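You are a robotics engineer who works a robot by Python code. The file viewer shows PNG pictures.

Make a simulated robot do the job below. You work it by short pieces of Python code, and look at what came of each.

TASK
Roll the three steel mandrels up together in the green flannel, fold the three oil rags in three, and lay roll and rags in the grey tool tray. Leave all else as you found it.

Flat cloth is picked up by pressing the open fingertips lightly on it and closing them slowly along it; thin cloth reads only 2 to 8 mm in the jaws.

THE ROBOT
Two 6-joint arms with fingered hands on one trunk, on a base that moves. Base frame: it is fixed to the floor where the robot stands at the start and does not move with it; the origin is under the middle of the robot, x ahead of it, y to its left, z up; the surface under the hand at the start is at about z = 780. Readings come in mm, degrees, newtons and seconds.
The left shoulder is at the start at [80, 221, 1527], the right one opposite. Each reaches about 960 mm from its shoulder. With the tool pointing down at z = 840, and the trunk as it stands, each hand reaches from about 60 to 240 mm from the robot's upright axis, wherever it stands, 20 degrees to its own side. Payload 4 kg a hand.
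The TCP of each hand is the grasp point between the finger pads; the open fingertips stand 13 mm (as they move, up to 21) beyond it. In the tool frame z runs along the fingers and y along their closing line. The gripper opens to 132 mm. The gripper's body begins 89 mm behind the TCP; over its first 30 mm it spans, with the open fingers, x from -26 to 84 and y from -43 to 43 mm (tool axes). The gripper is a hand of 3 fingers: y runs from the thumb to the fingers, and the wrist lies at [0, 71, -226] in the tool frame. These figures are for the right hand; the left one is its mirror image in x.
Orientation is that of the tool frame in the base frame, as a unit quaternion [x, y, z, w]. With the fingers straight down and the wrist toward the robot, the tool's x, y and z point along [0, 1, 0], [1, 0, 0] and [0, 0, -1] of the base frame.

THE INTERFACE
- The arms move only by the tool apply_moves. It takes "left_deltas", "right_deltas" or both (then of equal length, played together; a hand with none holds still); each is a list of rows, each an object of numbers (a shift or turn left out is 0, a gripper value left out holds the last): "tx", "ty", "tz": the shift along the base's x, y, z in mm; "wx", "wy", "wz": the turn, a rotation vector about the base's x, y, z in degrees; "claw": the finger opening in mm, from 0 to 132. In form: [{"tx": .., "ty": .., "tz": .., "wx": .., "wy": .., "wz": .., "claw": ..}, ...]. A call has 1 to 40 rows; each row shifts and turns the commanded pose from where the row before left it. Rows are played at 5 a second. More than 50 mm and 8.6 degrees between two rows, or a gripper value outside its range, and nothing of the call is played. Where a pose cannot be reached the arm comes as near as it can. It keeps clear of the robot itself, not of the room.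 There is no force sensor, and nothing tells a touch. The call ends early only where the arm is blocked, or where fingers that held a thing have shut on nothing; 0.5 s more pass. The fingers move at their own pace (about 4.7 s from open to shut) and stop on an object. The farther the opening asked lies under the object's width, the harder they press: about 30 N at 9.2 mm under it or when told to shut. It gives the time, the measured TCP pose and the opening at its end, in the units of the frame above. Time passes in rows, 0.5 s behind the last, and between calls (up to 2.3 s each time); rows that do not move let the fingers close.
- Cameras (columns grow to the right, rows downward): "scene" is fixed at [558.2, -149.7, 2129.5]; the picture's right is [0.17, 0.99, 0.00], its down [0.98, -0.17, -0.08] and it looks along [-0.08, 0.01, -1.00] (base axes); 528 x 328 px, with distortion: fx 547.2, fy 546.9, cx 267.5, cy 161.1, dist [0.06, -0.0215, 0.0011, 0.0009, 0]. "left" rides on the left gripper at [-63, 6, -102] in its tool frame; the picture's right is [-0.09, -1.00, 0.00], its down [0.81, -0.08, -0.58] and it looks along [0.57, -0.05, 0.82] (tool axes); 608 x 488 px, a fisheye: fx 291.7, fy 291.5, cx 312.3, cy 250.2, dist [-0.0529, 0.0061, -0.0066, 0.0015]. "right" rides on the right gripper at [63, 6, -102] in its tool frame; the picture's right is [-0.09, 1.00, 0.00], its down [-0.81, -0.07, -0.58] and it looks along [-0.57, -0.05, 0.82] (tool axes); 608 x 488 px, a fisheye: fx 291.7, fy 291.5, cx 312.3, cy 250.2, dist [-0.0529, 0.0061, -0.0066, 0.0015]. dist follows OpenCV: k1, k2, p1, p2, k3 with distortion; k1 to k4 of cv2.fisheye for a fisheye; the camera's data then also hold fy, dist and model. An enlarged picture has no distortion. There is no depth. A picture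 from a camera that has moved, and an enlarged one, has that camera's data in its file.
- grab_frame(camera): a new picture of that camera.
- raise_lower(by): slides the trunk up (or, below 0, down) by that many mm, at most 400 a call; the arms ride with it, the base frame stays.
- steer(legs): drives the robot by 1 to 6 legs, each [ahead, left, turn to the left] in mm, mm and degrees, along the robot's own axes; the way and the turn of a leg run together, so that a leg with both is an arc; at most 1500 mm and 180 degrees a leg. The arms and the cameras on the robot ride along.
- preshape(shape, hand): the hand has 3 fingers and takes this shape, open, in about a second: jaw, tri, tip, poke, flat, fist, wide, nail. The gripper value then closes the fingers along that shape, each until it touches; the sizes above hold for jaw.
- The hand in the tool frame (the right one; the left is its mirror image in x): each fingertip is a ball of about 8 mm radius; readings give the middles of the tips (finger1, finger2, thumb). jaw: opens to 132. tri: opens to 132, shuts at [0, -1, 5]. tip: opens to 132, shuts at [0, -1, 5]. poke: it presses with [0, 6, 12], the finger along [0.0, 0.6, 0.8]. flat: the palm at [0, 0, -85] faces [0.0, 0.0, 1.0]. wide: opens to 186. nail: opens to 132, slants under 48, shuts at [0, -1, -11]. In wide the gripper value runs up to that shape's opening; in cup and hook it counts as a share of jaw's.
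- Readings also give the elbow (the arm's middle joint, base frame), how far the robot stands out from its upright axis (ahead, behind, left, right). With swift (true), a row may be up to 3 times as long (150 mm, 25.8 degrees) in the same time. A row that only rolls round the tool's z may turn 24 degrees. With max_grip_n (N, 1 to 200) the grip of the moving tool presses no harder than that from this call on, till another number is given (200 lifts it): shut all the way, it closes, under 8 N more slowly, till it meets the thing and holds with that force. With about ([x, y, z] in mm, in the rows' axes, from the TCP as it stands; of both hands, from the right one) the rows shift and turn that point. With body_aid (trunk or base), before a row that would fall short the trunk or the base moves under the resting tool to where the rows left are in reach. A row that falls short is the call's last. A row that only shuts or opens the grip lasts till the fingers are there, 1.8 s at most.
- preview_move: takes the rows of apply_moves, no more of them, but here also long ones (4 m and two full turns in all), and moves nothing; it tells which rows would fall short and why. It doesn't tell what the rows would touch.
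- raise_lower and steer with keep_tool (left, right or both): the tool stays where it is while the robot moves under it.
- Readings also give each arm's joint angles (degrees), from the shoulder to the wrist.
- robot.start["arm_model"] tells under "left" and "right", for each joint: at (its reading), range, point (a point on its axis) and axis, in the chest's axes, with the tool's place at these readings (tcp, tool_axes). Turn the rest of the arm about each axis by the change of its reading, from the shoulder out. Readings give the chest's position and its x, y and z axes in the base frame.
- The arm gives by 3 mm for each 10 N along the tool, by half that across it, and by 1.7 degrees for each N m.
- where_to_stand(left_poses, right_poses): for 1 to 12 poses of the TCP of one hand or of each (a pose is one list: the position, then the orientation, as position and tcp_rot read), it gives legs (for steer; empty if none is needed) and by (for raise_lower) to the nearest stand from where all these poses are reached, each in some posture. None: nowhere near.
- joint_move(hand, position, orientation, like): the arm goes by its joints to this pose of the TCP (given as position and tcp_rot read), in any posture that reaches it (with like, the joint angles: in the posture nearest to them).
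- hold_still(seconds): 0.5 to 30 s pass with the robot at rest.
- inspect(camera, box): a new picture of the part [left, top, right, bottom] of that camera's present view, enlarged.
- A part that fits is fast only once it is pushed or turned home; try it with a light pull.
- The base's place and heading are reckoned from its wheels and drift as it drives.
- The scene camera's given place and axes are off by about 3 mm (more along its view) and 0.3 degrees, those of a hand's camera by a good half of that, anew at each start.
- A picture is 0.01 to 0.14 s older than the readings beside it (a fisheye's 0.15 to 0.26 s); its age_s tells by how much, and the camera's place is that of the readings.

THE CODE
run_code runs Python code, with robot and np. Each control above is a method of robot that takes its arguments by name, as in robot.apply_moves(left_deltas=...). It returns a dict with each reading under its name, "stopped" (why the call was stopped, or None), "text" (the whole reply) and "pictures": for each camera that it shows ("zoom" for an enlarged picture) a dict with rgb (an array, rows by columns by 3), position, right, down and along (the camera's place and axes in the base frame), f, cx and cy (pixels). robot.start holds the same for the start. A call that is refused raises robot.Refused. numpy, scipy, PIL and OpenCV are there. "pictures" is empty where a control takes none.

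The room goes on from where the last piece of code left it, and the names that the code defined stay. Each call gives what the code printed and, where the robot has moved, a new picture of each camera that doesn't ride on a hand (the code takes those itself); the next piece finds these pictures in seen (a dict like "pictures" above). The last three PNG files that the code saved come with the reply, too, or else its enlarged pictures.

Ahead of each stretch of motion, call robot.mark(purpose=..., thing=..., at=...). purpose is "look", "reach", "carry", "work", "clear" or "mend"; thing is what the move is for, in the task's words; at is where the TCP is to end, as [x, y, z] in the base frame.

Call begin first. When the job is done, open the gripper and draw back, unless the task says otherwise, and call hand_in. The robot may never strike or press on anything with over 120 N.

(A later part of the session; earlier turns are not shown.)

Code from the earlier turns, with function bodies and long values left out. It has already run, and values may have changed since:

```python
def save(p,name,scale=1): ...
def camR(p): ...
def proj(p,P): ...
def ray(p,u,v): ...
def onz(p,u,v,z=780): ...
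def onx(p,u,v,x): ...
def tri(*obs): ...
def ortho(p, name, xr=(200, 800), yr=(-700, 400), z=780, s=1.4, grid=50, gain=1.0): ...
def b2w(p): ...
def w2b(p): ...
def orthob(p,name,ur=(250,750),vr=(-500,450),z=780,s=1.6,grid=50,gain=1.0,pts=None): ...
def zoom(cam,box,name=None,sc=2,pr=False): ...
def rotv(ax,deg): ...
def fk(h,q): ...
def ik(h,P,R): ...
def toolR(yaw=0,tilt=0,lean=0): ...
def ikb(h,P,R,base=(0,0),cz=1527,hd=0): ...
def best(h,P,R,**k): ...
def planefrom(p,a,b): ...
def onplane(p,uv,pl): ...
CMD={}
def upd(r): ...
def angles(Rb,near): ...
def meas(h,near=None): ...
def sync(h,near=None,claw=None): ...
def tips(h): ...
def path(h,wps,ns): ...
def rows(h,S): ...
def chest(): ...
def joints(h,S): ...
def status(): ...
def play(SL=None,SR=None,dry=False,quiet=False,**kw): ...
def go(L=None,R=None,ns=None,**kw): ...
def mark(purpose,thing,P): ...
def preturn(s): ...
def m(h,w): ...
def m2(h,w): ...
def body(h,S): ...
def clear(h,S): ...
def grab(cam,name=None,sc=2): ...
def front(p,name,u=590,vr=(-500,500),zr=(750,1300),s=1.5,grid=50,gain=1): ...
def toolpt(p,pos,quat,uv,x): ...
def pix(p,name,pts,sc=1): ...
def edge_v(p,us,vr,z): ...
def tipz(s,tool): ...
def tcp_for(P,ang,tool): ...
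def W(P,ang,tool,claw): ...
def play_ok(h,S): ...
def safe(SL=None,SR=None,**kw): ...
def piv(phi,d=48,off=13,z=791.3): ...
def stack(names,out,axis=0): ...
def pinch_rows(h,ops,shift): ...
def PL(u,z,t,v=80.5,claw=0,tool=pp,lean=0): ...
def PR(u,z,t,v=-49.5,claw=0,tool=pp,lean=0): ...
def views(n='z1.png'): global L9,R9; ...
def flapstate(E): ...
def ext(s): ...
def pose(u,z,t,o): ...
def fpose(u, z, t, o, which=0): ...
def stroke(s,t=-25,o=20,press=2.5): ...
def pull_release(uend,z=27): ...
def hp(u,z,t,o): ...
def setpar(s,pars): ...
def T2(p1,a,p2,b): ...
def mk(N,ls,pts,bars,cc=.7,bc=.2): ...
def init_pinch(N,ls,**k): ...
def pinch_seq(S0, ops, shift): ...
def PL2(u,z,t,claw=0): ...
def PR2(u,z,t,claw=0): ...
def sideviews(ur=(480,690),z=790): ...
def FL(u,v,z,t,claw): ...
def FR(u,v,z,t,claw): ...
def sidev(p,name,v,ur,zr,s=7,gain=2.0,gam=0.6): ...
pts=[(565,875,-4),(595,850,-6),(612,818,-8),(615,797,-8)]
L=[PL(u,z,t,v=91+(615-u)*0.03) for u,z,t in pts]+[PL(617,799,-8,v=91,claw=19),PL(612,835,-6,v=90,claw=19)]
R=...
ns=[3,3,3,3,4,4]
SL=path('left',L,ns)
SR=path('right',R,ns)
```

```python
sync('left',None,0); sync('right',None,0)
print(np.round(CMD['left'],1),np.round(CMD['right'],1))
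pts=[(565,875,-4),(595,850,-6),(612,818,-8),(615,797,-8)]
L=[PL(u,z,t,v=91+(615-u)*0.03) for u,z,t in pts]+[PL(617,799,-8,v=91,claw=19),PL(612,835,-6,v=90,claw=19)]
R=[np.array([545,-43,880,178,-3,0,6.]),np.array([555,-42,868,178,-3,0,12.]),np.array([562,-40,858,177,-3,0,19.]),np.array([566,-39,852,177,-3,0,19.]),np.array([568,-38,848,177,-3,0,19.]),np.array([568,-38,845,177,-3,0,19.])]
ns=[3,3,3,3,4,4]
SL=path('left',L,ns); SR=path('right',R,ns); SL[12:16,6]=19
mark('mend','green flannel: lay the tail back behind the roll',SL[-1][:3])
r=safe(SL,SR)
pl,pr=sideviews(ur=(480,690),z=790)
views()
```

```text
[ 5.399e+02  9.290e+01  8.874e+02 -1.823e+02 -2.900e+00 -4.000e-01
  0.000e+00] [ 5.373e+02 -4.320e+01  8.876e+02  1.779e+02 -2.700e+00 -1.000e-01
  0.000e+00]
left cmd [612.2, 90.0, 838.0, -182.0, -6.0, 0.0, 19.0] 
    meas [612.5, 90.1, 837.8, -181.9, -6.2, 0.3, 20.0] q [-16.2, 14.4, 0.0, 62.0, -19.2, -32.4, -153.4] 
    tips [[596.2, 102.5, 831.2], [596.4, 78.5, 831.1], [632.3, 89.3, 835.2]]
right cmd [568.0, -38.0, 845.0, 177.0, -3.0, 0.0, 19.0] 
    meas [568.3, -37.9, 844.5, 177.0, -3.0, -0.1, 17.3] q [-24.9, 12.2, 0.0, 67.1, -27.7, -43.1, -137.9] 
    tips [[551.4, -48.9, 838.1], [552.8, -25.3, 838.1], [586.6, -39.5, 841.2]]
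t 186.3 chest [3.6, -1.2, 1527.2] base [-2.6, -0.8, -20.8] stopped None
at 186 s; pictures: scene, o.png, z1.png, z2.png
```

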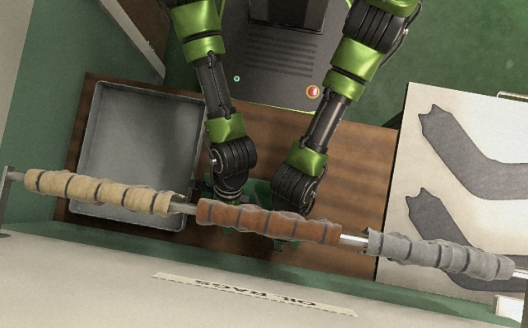

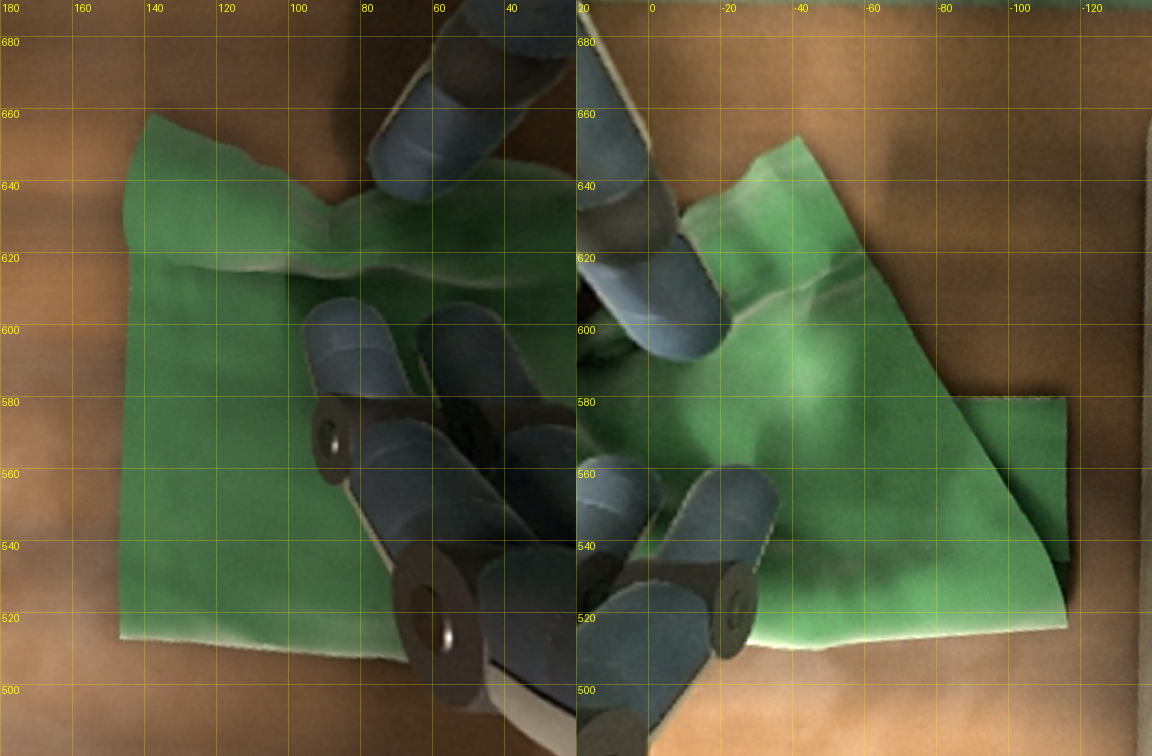

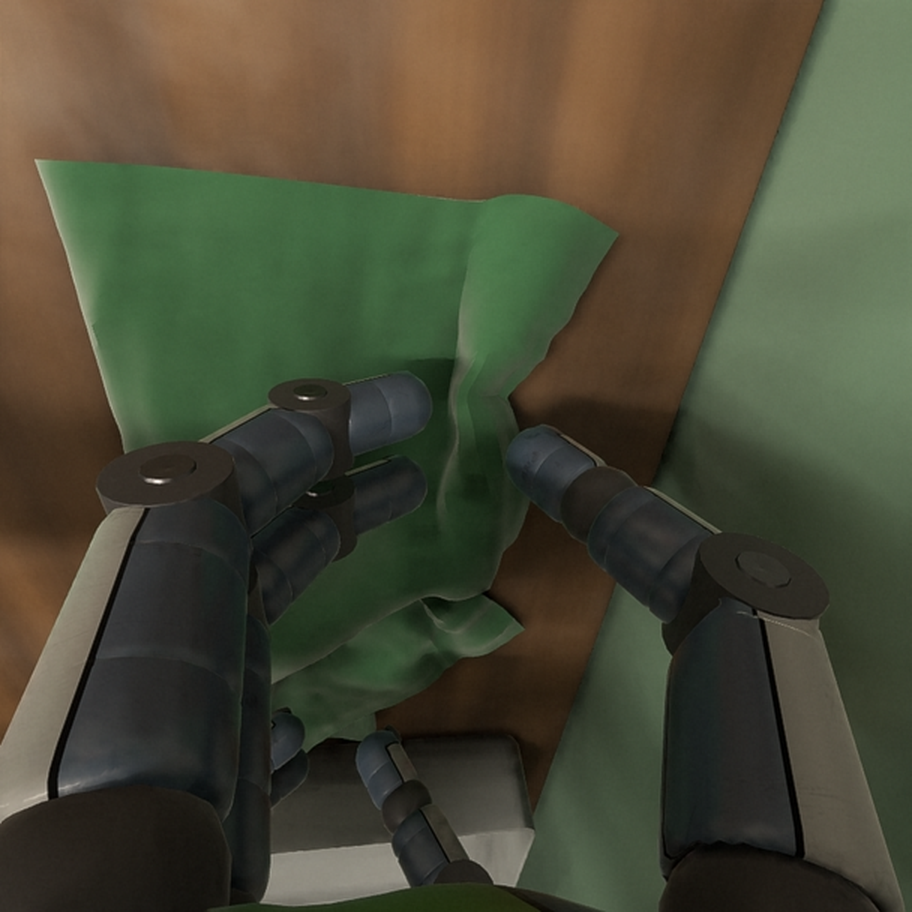

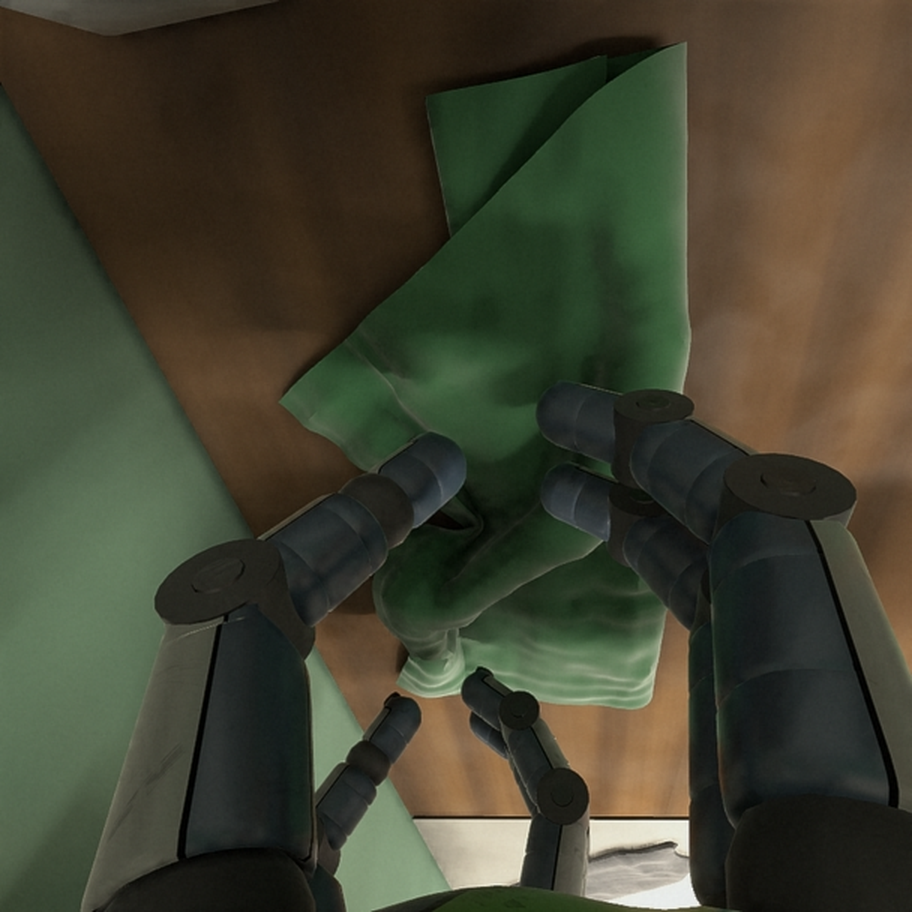

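```python
def FRy(u,v,z,t,claw,yaw): return W((u,v,z),(yaw,t,0),(0,claw/2+8,5),claw)
def FLy(u,v,z,t,claw,yaw): return W((u,v,z),(yaw,t,0),(0,claw/2+8,5),claw)
c_=19
R=[FRy(612,-35,815,-12,c_,188),FRy(618,-35,788.5,-14,c_,190),FRy(632,-58,788.5,-15,c_,180),FRy(641,-85,788.5,-16,c_,170),FRy(636,-82,822,-14,c_,172)]
L=[np.array([600,96,842,-182,-6,0,19.])]*1
ns=[4,3,4,4,3]
SR=path('right',R,ns); SL=path('left',[np.array([596,100,842,-182,-6,0,19.])],[len(SR)])
clear('right',SR)
mark('mend','green flannel: smooth the tail',SR[-1][:3])
r=safe(None,SR)
pl,pr=sideviews(ur=(480,690),z=790)
views()
```

```text
right elbow min [ 192. -170. 1171.] max [ 275. -153. 1211.] | wrist min [490. -68. 995.] max [ 530.  -36. 1063.]
left cmd [612.2, 90.0, 838.0, -182.0, -6.0, 0.0, 19.0] 
    meas [612.8, 89.9, 837.6, -181.9, -6.2, 0.3, 20.0] q [-16.2, 14.4, 0.0, 62.0, -19.2, -32.4, -153.4] 
    tips [[596.5, 102.4, 831.0], [596.6, 78.3, 830.9], [632.6, 89.2, 835.0]]
right cmd [651.6, -84.2, 831.1, 172.0, -14.0, 0.0, 19.0] 
    meas [651.4, -84.0, 830.4, 171.9, -14.1, 0.2, 18.6] q [-19.2, 20.3, 0.0, 49.2, -51.6, -28.4, -115.4] 
    tips [[634.0, -93.5, 820.8], [637.3, -69.2, 820.2], [670.3, -86.1, 830.4]]
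t 190.5 chest [4.0, -1.3, 1527.2] base [-2.6, -0.8, -20.8] stopped None
at 190 s; pictures: scene, o.png, z1.png, z2.png
```

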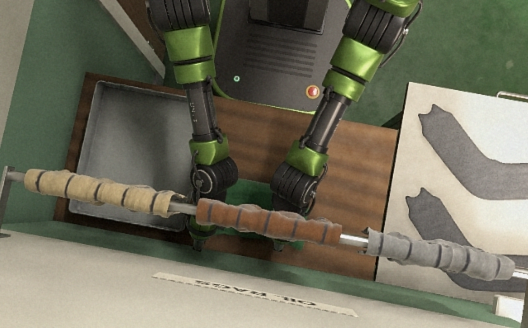

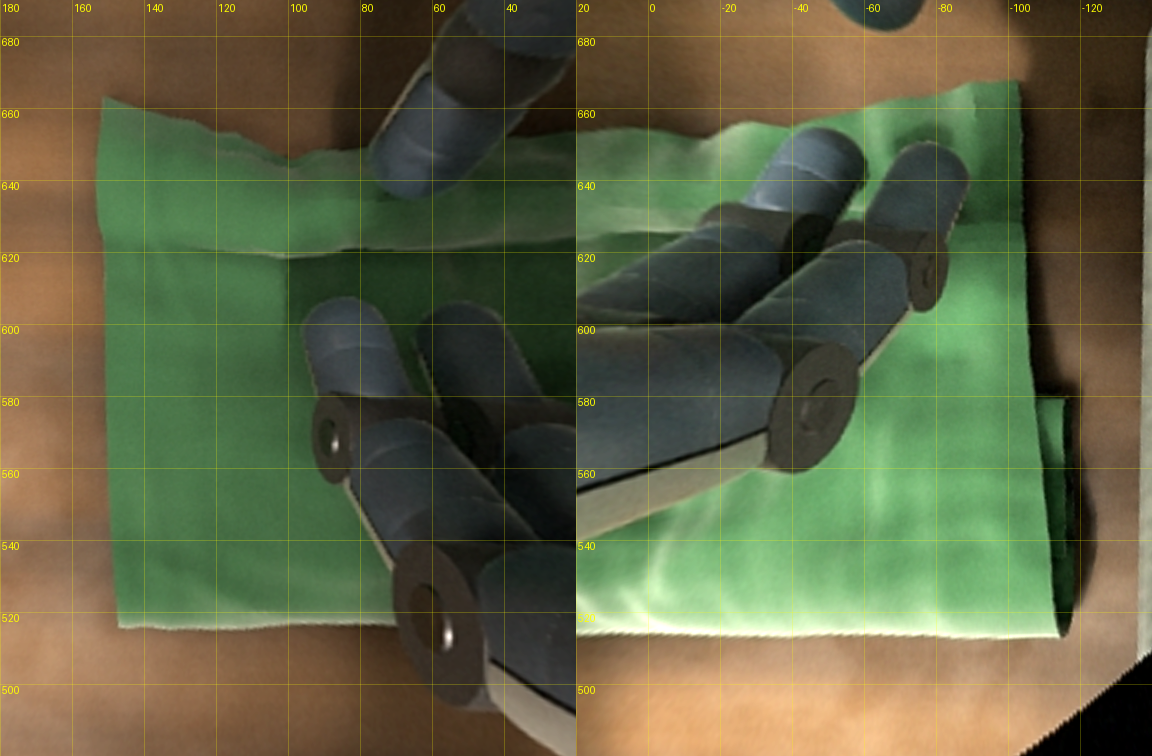

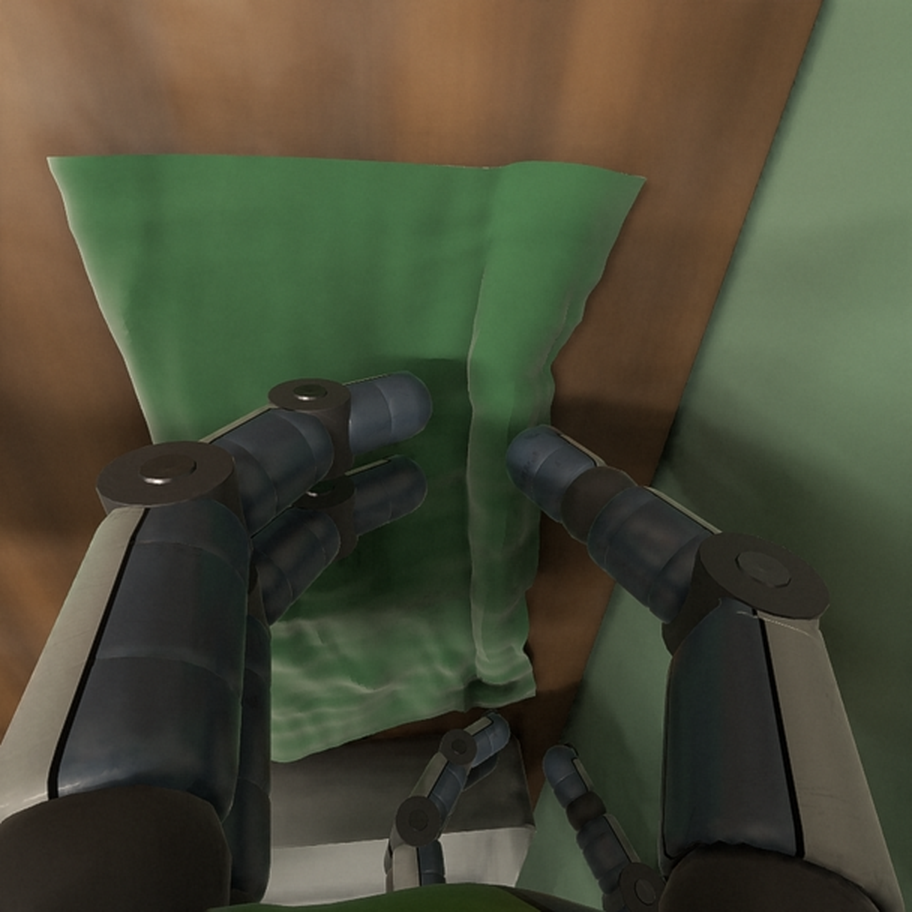

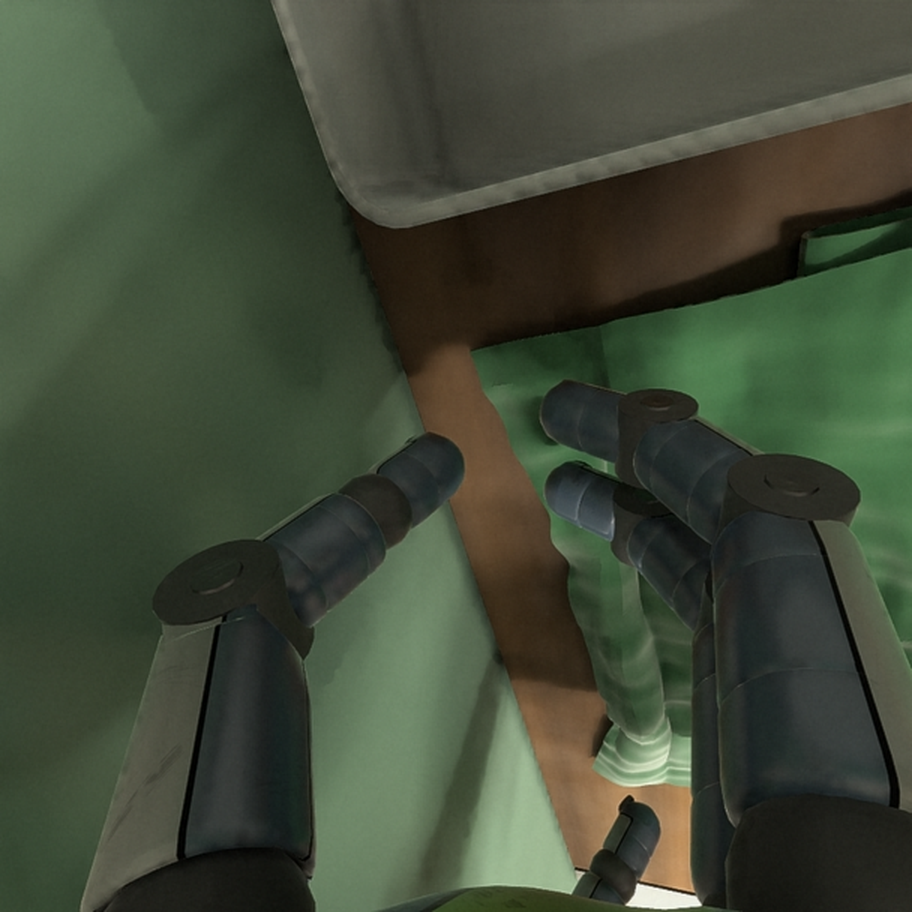

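```python
c_=19
L=[FLy(565,85,820,-3,c_,-181),FLy(560,84,802.9,-1.5,c_,-181),FLy(495,87,802.9,-1.5,c_,-183),FLy(430,92,803.2,-1.5,c_,-184)]
R=[FRy(570,-42,822,-5,c_,177),FRy(553,-36,801.6,-1.5,c_,179),FRy(481,-33,801.6,-1.5,c_,177),FRy(409,-28,801.9,-1.5,c_,176)]
ns=[5,3,8,8]
SL=path('left',L,ns); SR=path('right',R,ns)
mark('work','green flannel: roll the mandrels up',SL[-1][:3])
r=safe(SL,SR)
pl,pr=sideviews(ur=(410,620),z=790)
pz=zoom('scene',[180,110,340,220])
orthob(pz,'s.png',ur=(400,620),vr=(-170,190),z=790,s=2.8,grid=20,gain=1.3)
```

```text
left cmd [447.3, 90.8, 808.7, -184.0, -1.5, 0.0, 19.0] 
    meas [448.3, 90.7, 809.5, -184.1, -1.7, 0.1, 18.6] q [-23.0, -7.1, 0.0, 83.6, -20.3, -38.0, -149.2] 
    tips [[431.9, 104.0, 803.6], [430.4, 79.1, 804.3], [465.9, 89.4, 805.4]]
right cmd [426.3, -29.2, 807.4, 176.0, -1.5, 0.0, 19.0] 
    meas [426.0, -28.3, 807.5, 176.2, -1.6, -0.2, 17.8] q [-36.4, -4.3, 0.0, 80.4, -35.3, -47.7, -122.2] 
    tips [[408.6, -39.1, 802.1], [408.9, -14.4, 801.1], [445.2, -29.2, 804.5]]
t 195.8 chest [1.9, -0.8, 1527.2] base [-2.6, -0.8, -20.8] stopped None
at 196 s; pictures: scene, or.png, o.png, s.png
```

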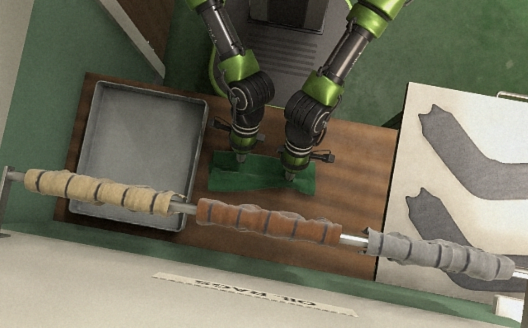

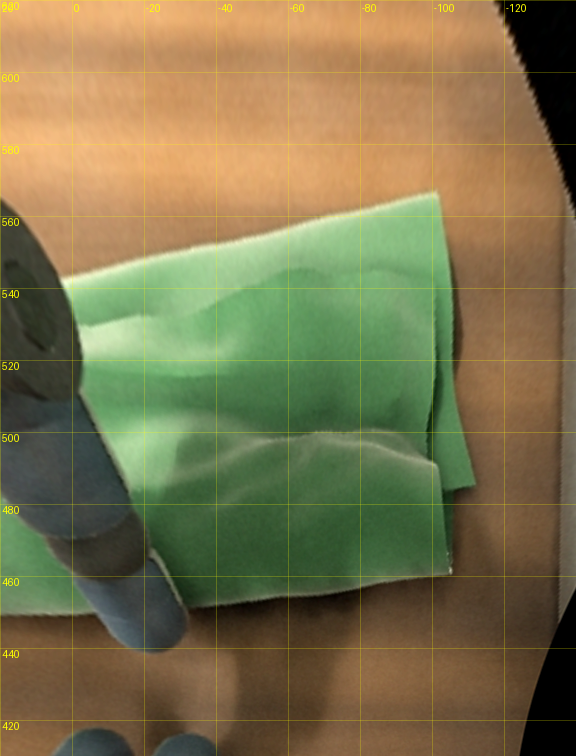

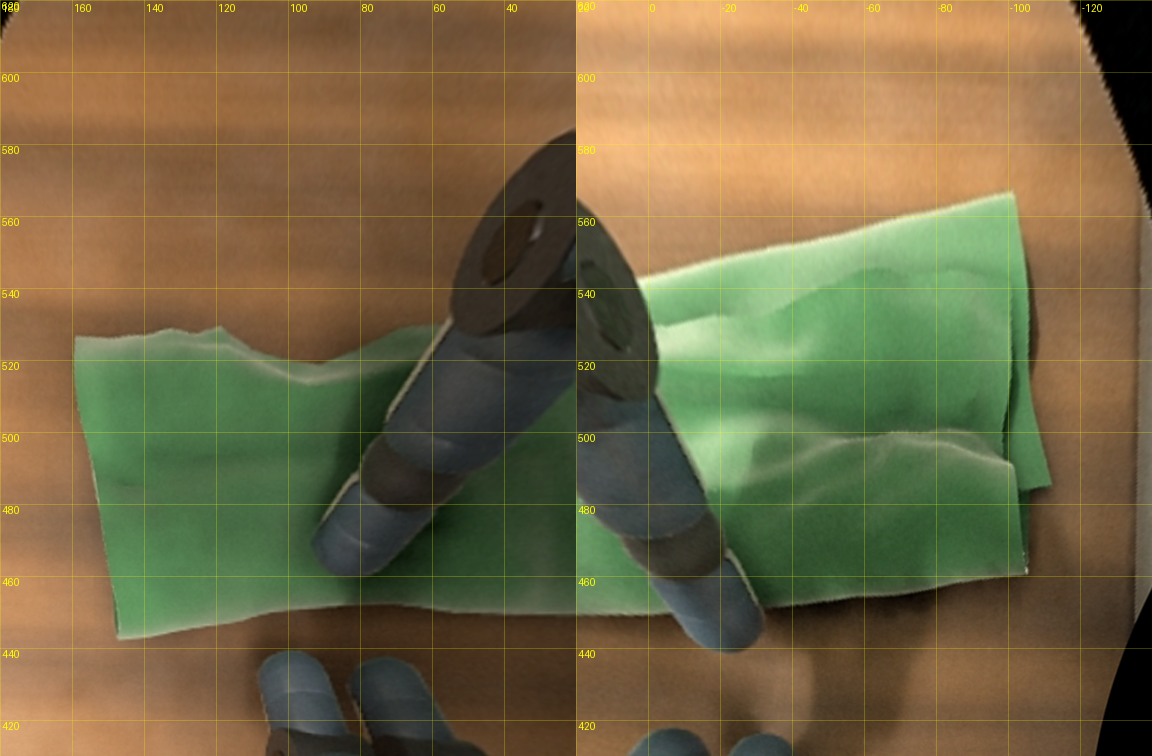

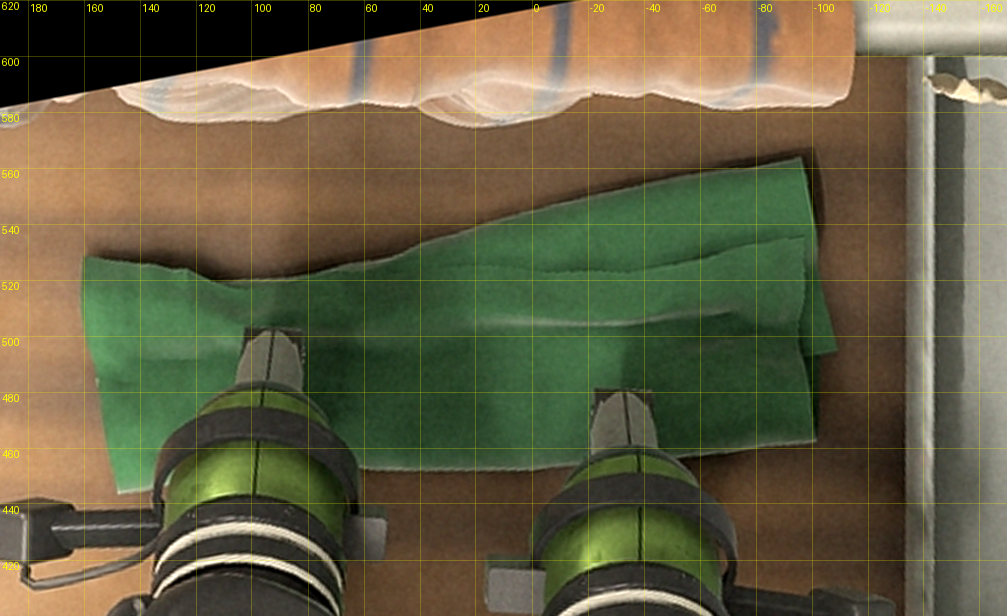

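```python
zs=zoom('scene',[195,135,325,205],'s.png',2)
views()
```

```text
at 196 s; pictures: s.png, z1.png, z2.png
```

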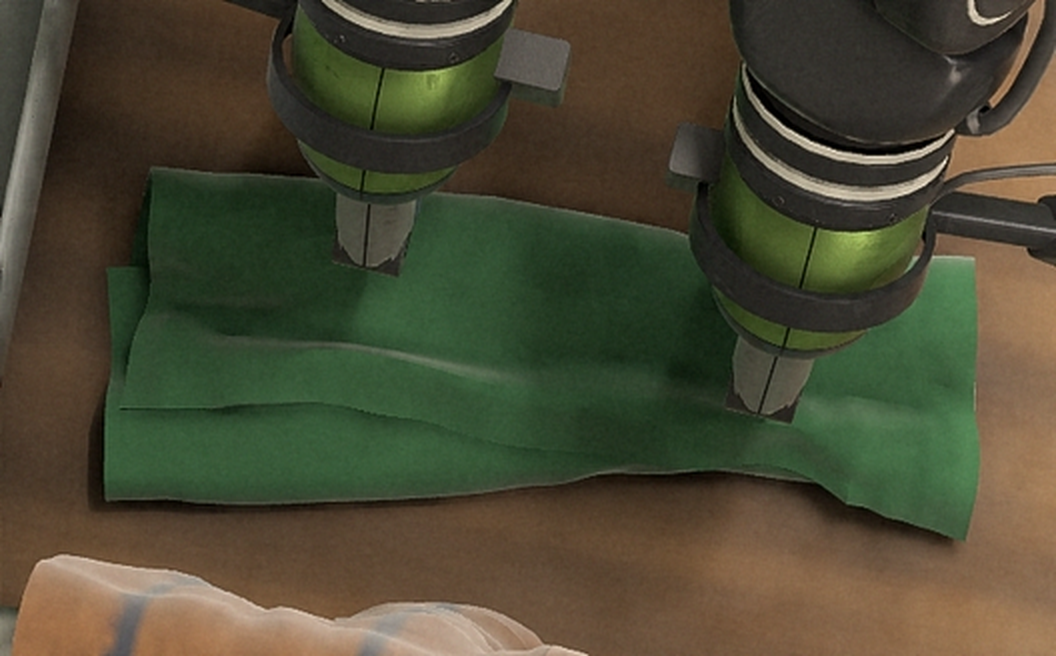

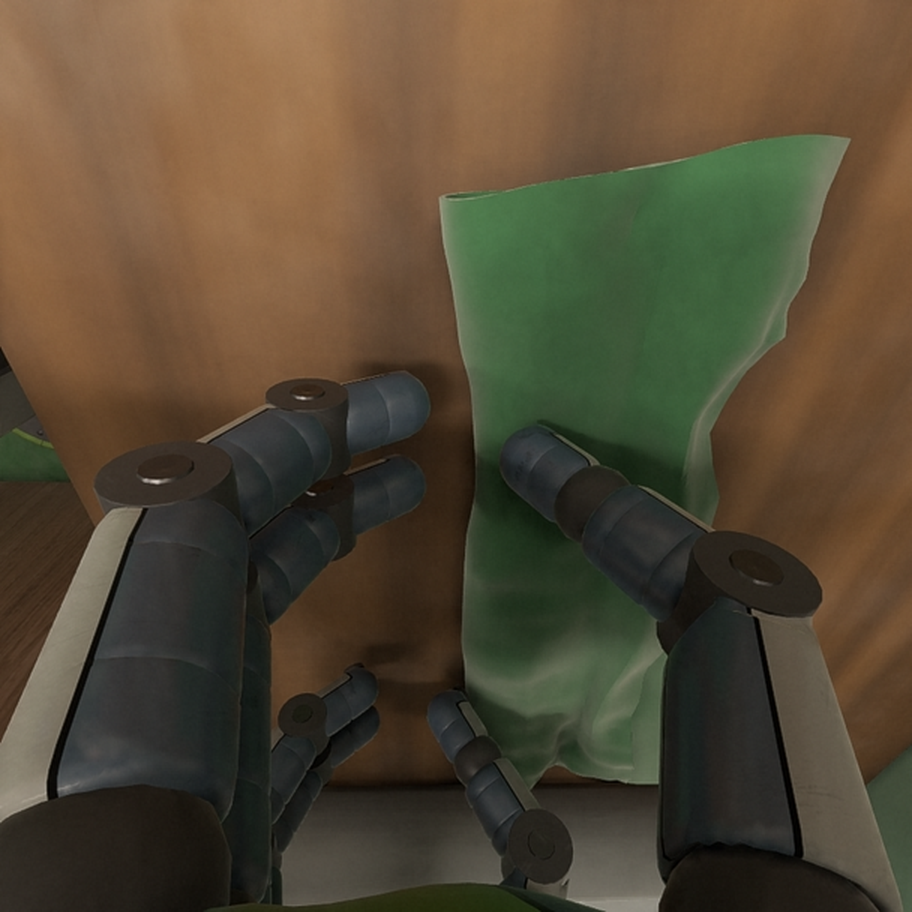

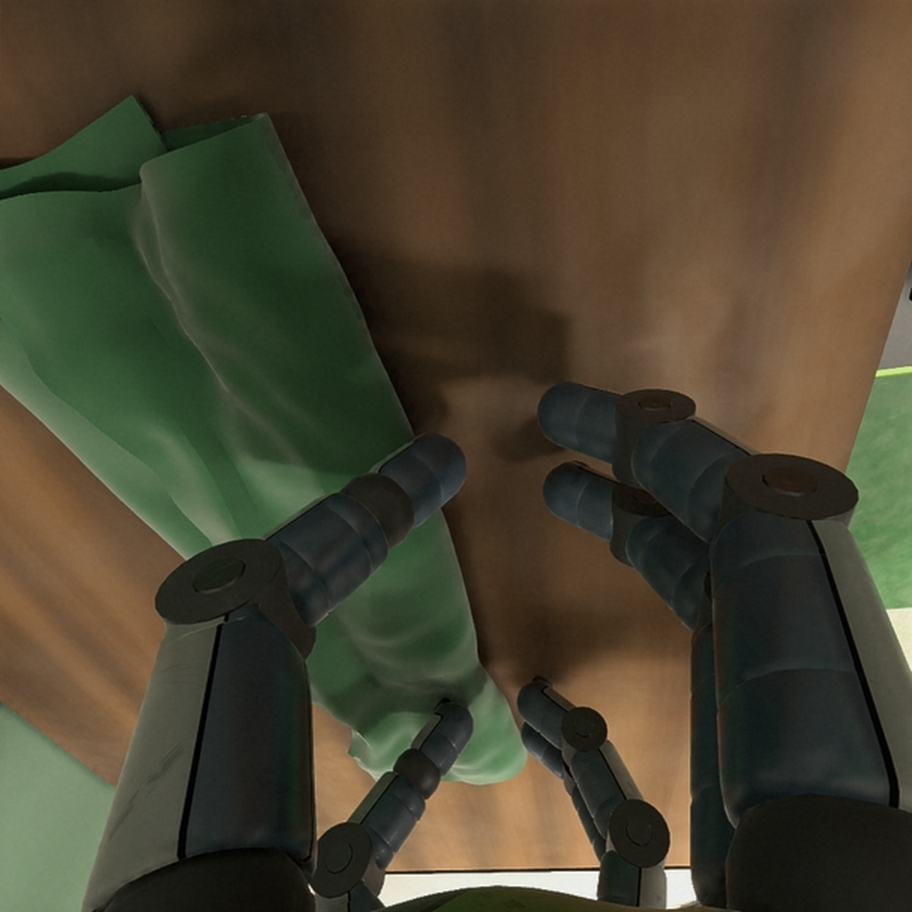

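```python
zr=zoom('right',[40,70,300,270],'z2.png',2)
zs=zoom('scene',[200,145,255,195],'s.png',2)
print(np.round(w2b(zr['position']),1),zr['rgb'].shape,zs['rgb'].shape)
pr=grab('right')
sidev(pr,'o.png',-100,(440,590),(770,840),s=7,gain=2.0)
```

```text
[412.6 -90.4 908.6] (608, 608, 3) (328, 528, 3)
at 196 s; pictures: z2.png, s.png, o.png
```

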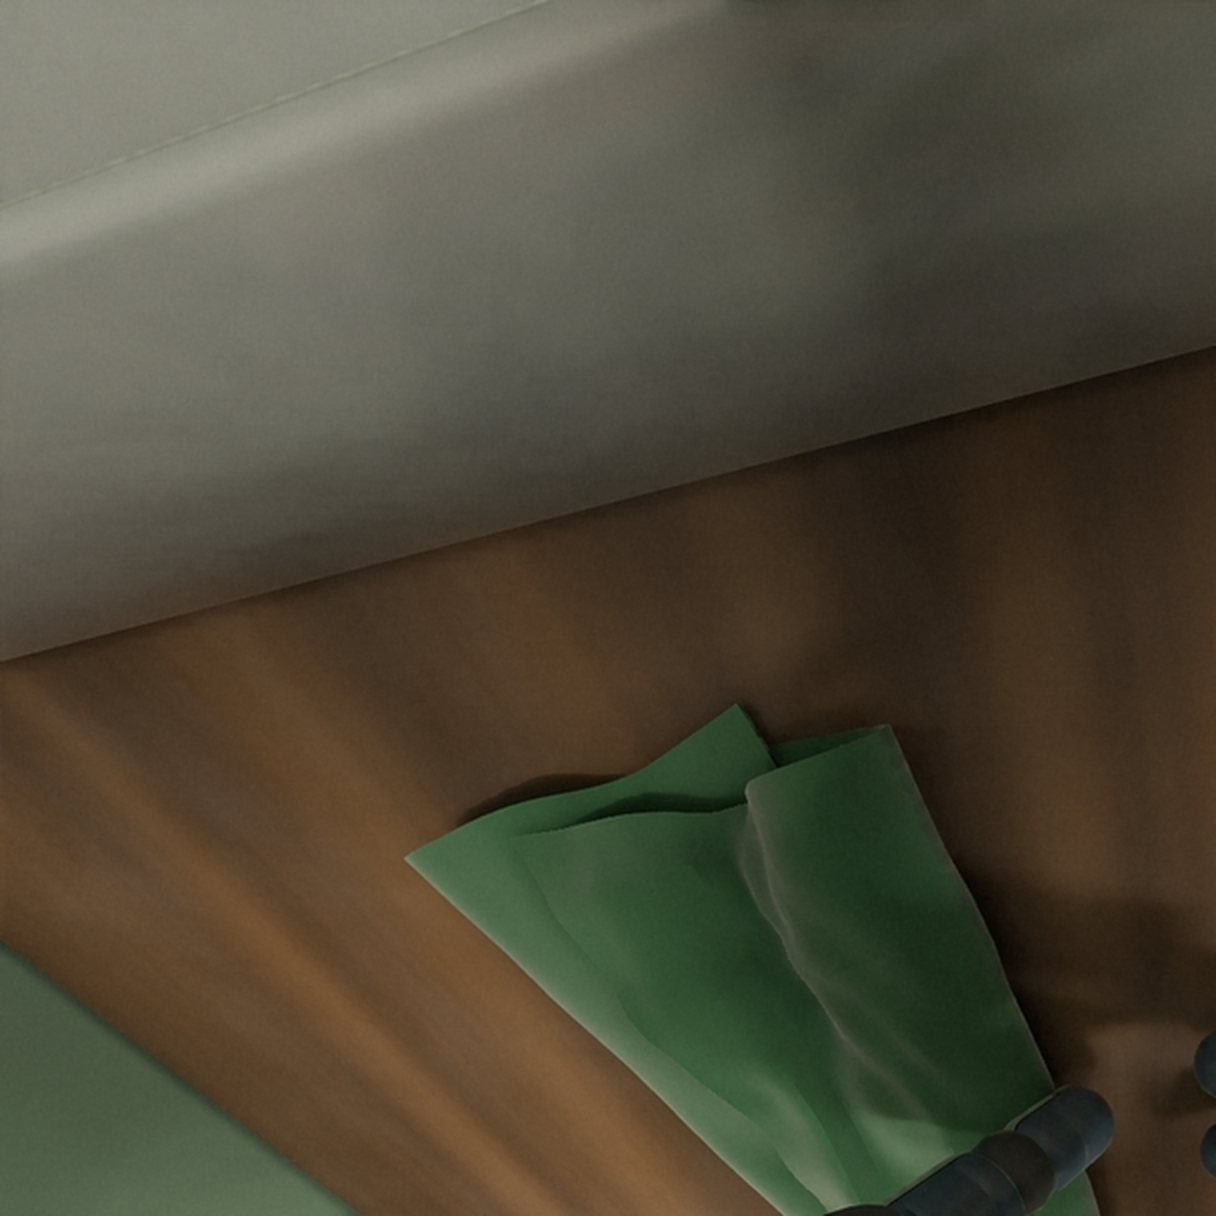

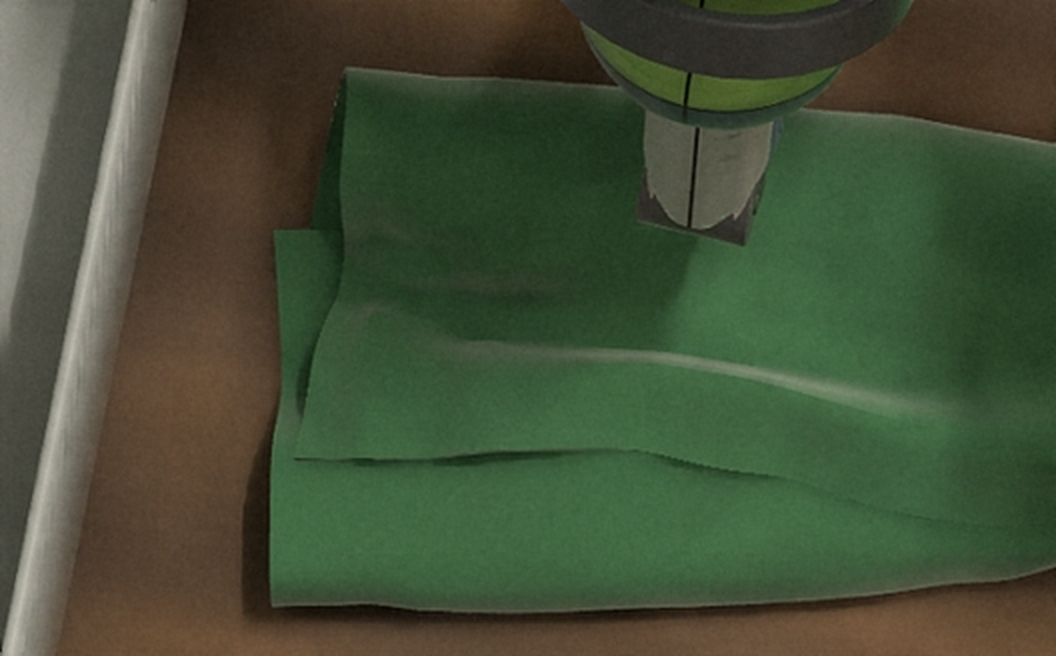

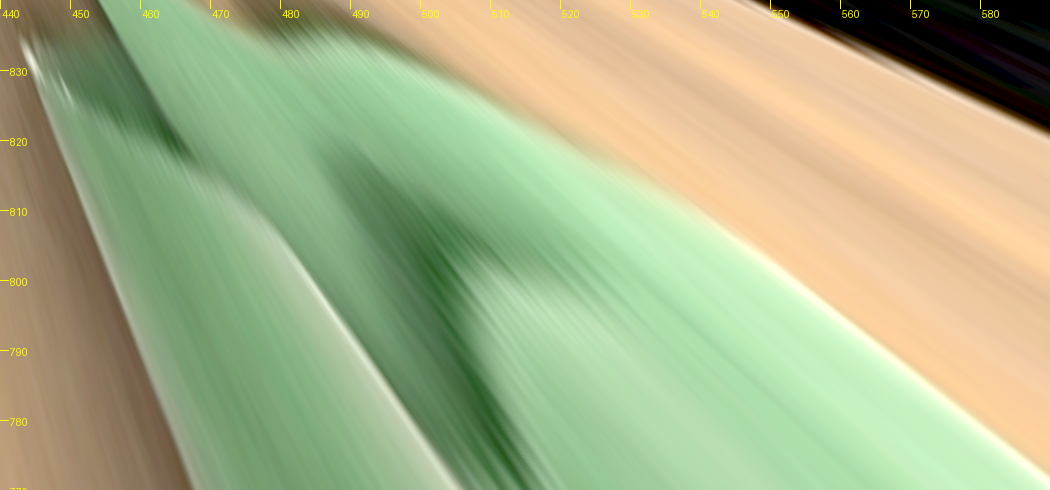

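```python
c_=19
l0=CMD['left'].copy(); r0=CMD['right'].copy()
SR=path('right',[FRy(424,-52,801.2,-1.5,c_,178),FRy(475,-55,801.0,-1.5,c_,179),FRy(524,-56,801.0,-1.5,c_,180)],[4,6,6])
SLb=path('left',[FLy(505,88,803.0,-1.5,c_,-182)],[12])
SL=np.vstack([np.tile(l0,(4,1)),SLb])
mark('mend','green flannel: take the slack out of the outer turn',SR[-1][:3])
r=safe(SL,SR)
pl,pr=sideviews(ur=(440,660),z=790)
pz=zoom('scene',[180,110,340,220])
orthob(pz,'s.png',ur=(420,620),vr=(-170,190),z=790,s=2.8,grid=20,gain=1.3)
save(pr,'z2.png',2)
```

```text
left cmd [522.4, 87.4, 808.5, -182.0, -1.5, 0.0, 19.0] 
    meas [522.8, 87.6, 809.6, -182.0, -1.3, 0.1, 18.6] q [-19.5, 4.3, 0.0, 71.3, -19.1, -37.1, -151.3] 
    tips [[506.2, 100.4, 804.1], [505.3, 75.5, 804.5], [541.6, 86.2, 805.7]]
right cmd [541.4, -56.0, 806.5, 180.0, -1.5, 0.0, 19.0] 
    meas [541.0, -55.5, 806.9, 179.8, -1.5, 0.2, 18.9] q [-23.6, 9.6, 0.0, 64.1, -26.2, -37.6, -140.6] 
    tips [[524.3, -67.5, 801.6], [524.4, -44.3, 801.5], [559.6, -56.5, 802.6]]
t 199.9 chest [2.4, -0.7, 1527.2] base [-2.6, -0.8, -20.8] stopped None
at 200 s; pictures: scene, o.png, s.png, z2.png
```

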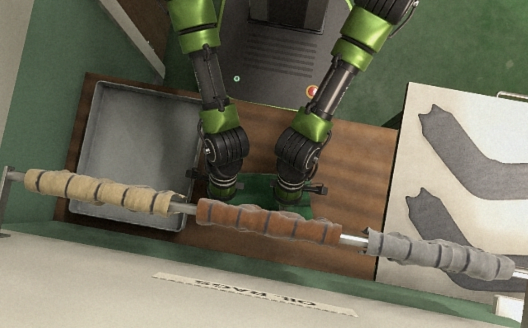

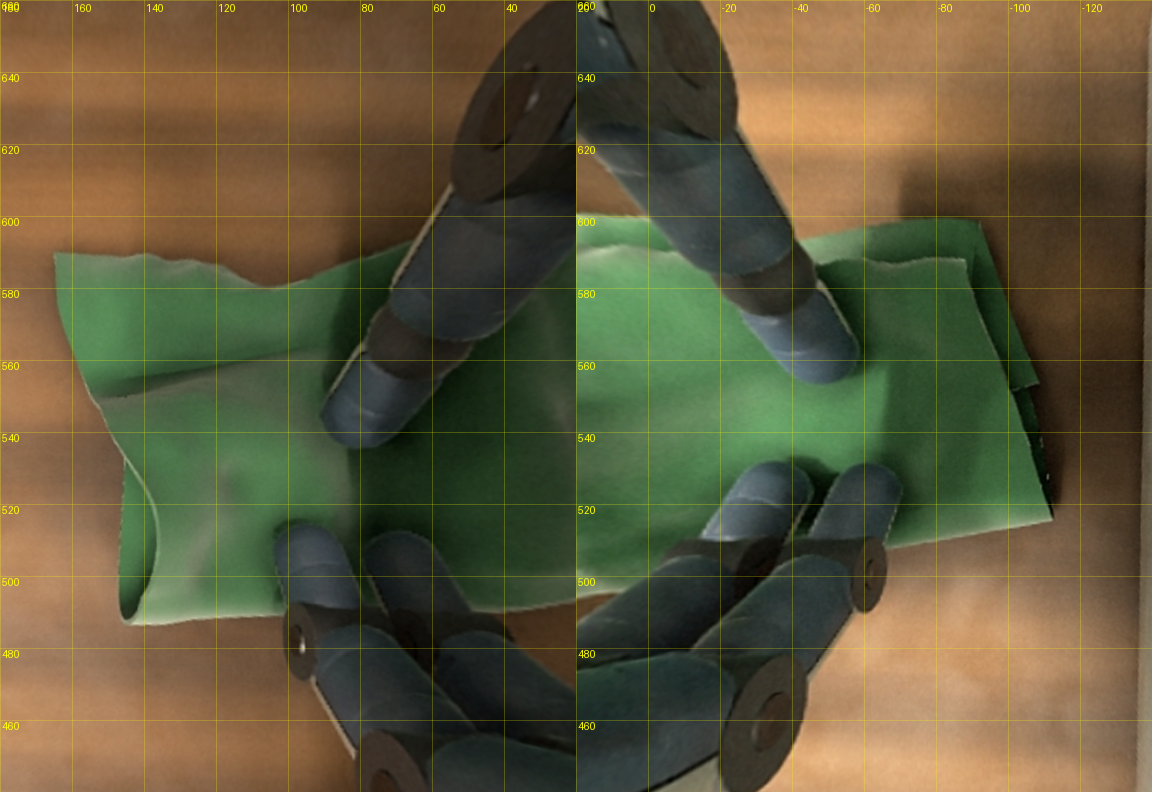

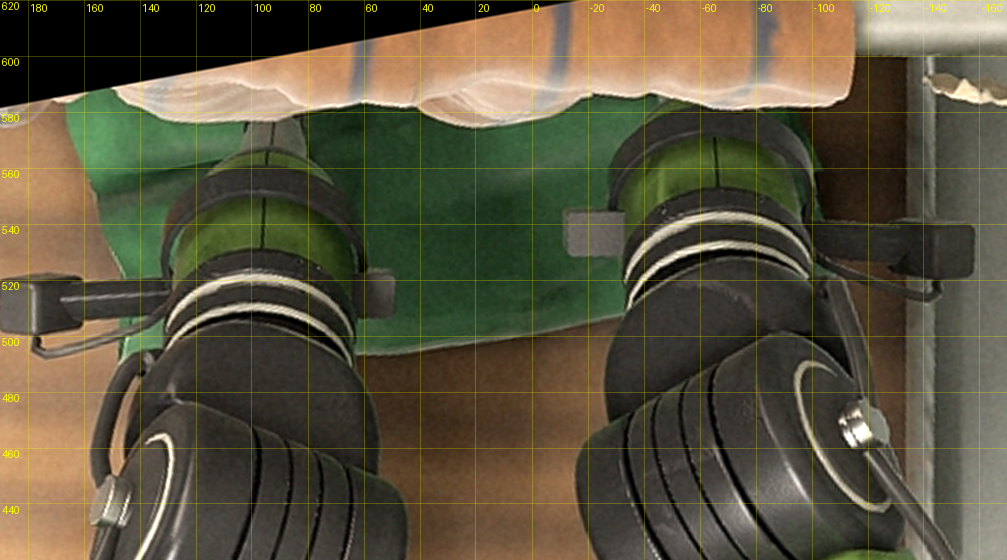

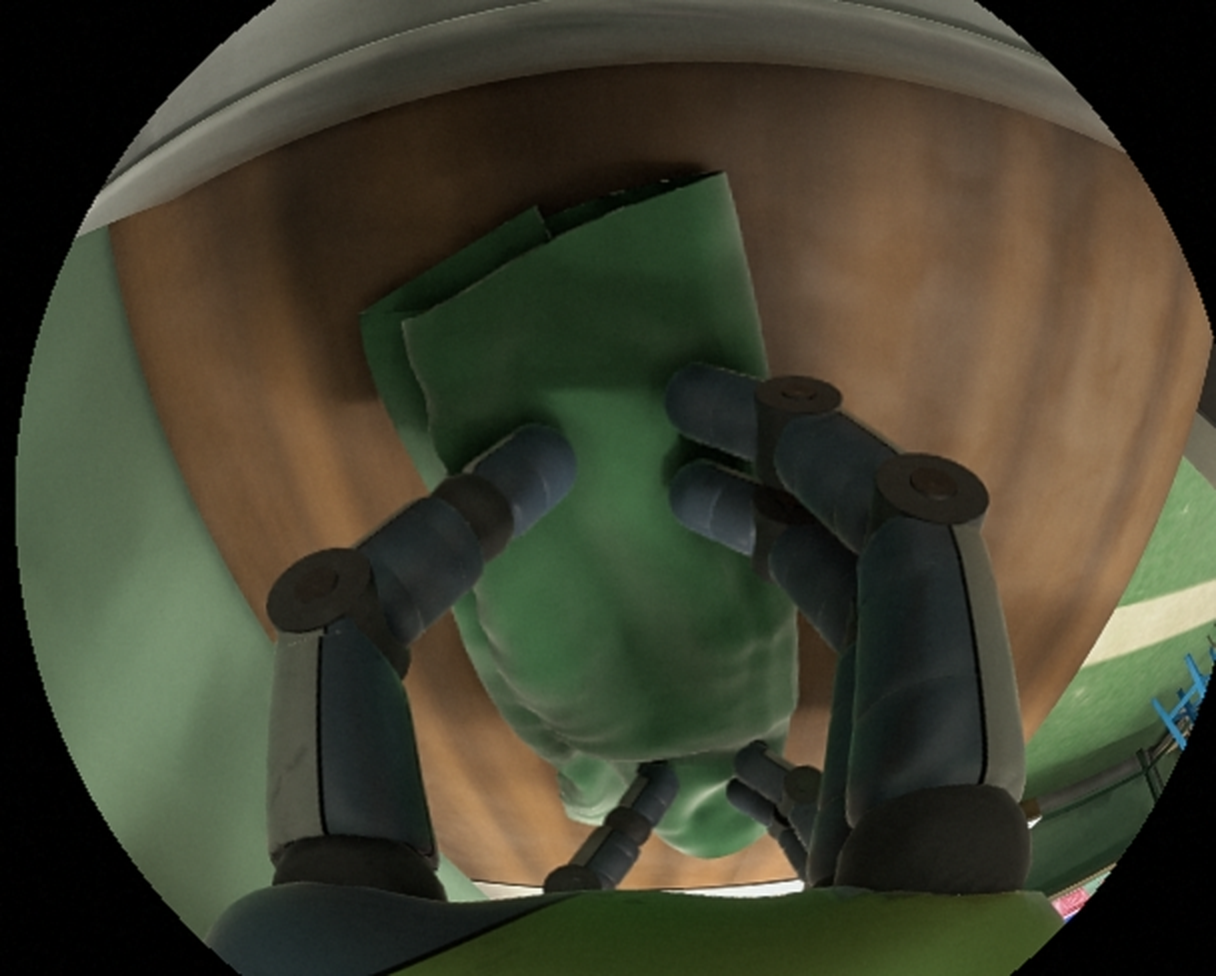

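```python
c_=31
L=[FLy(510,88,818,-1.5,24,-182),FLy(544,90,820,-1.5,c_,-181),FLy(546,90,806,-1.5,c_,-180),FLy(505,90,806,-1.5,c_,-180),FLy(470,90,805.5,-2,c_,-180)]
R=[FRy(530,-54,816,-1.5,24,180),FRy(580,-42,818,-1.5,c_,180),FRy(584,-40,801.8,-1.5,c_,181),FRy(532,-42,802.6,-1.5,c_,180),FRy(483,-44,801.5,-2,c_,180)]
ns=[2,4,3,6,6]
SL=path('left',L,ns); SR=path('right',R,ns)
clear('right',SR)
mark('mend','green flannel: bring the free end of the outer turn forward',SR[-1][:3])
r=safe(SL,SR)
pl,pr=sideviews(ur=(420,640),z=790)
views()
```

```text
right elbow min [ 143. -189. 1157.] max [ 252. -152. 1199.] | wrist min [ 428.  -56. 1030.] max [ 531.  -42. 1047.]
left cmd [493.3, 90.0, 811.3, -180.0, -2.0, 0.0, 31.0] 
    meas [494.1, 90.7, 811.2, -180.2, -1.9, 0.1, 28.9] q [-21.2, -0.6, 0.0, 77.0, -22.7, -38.6, -146.0] 
    tips [[470.4, 102.6, 805.1], [471.6, 79.0, 804.6], [518.1, 90.6, 808.2]]
right cmd [506.3, -44.0, 807.3, 180.0, -2.0, 0.0, 31.0] 
    meas [506.2, -44.0, 807.3, 179.8, -1.9, 0.1, 30.2] q [-27.2, 4.8, 0.0, 70.2, -28.7, -40.0, -136.3] 
    tips [[482.7, -56.0, 801.5], [483.5, -31.1, 801.7], [529.9, -44.5, 804.3]]
t 204.6 chest [2.6, -0.8, 1527.2] base [-2.6, -0.8, -20.8] stopped None
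at 205 s; pictures: scene, o.png, z1.png, z2.png
```

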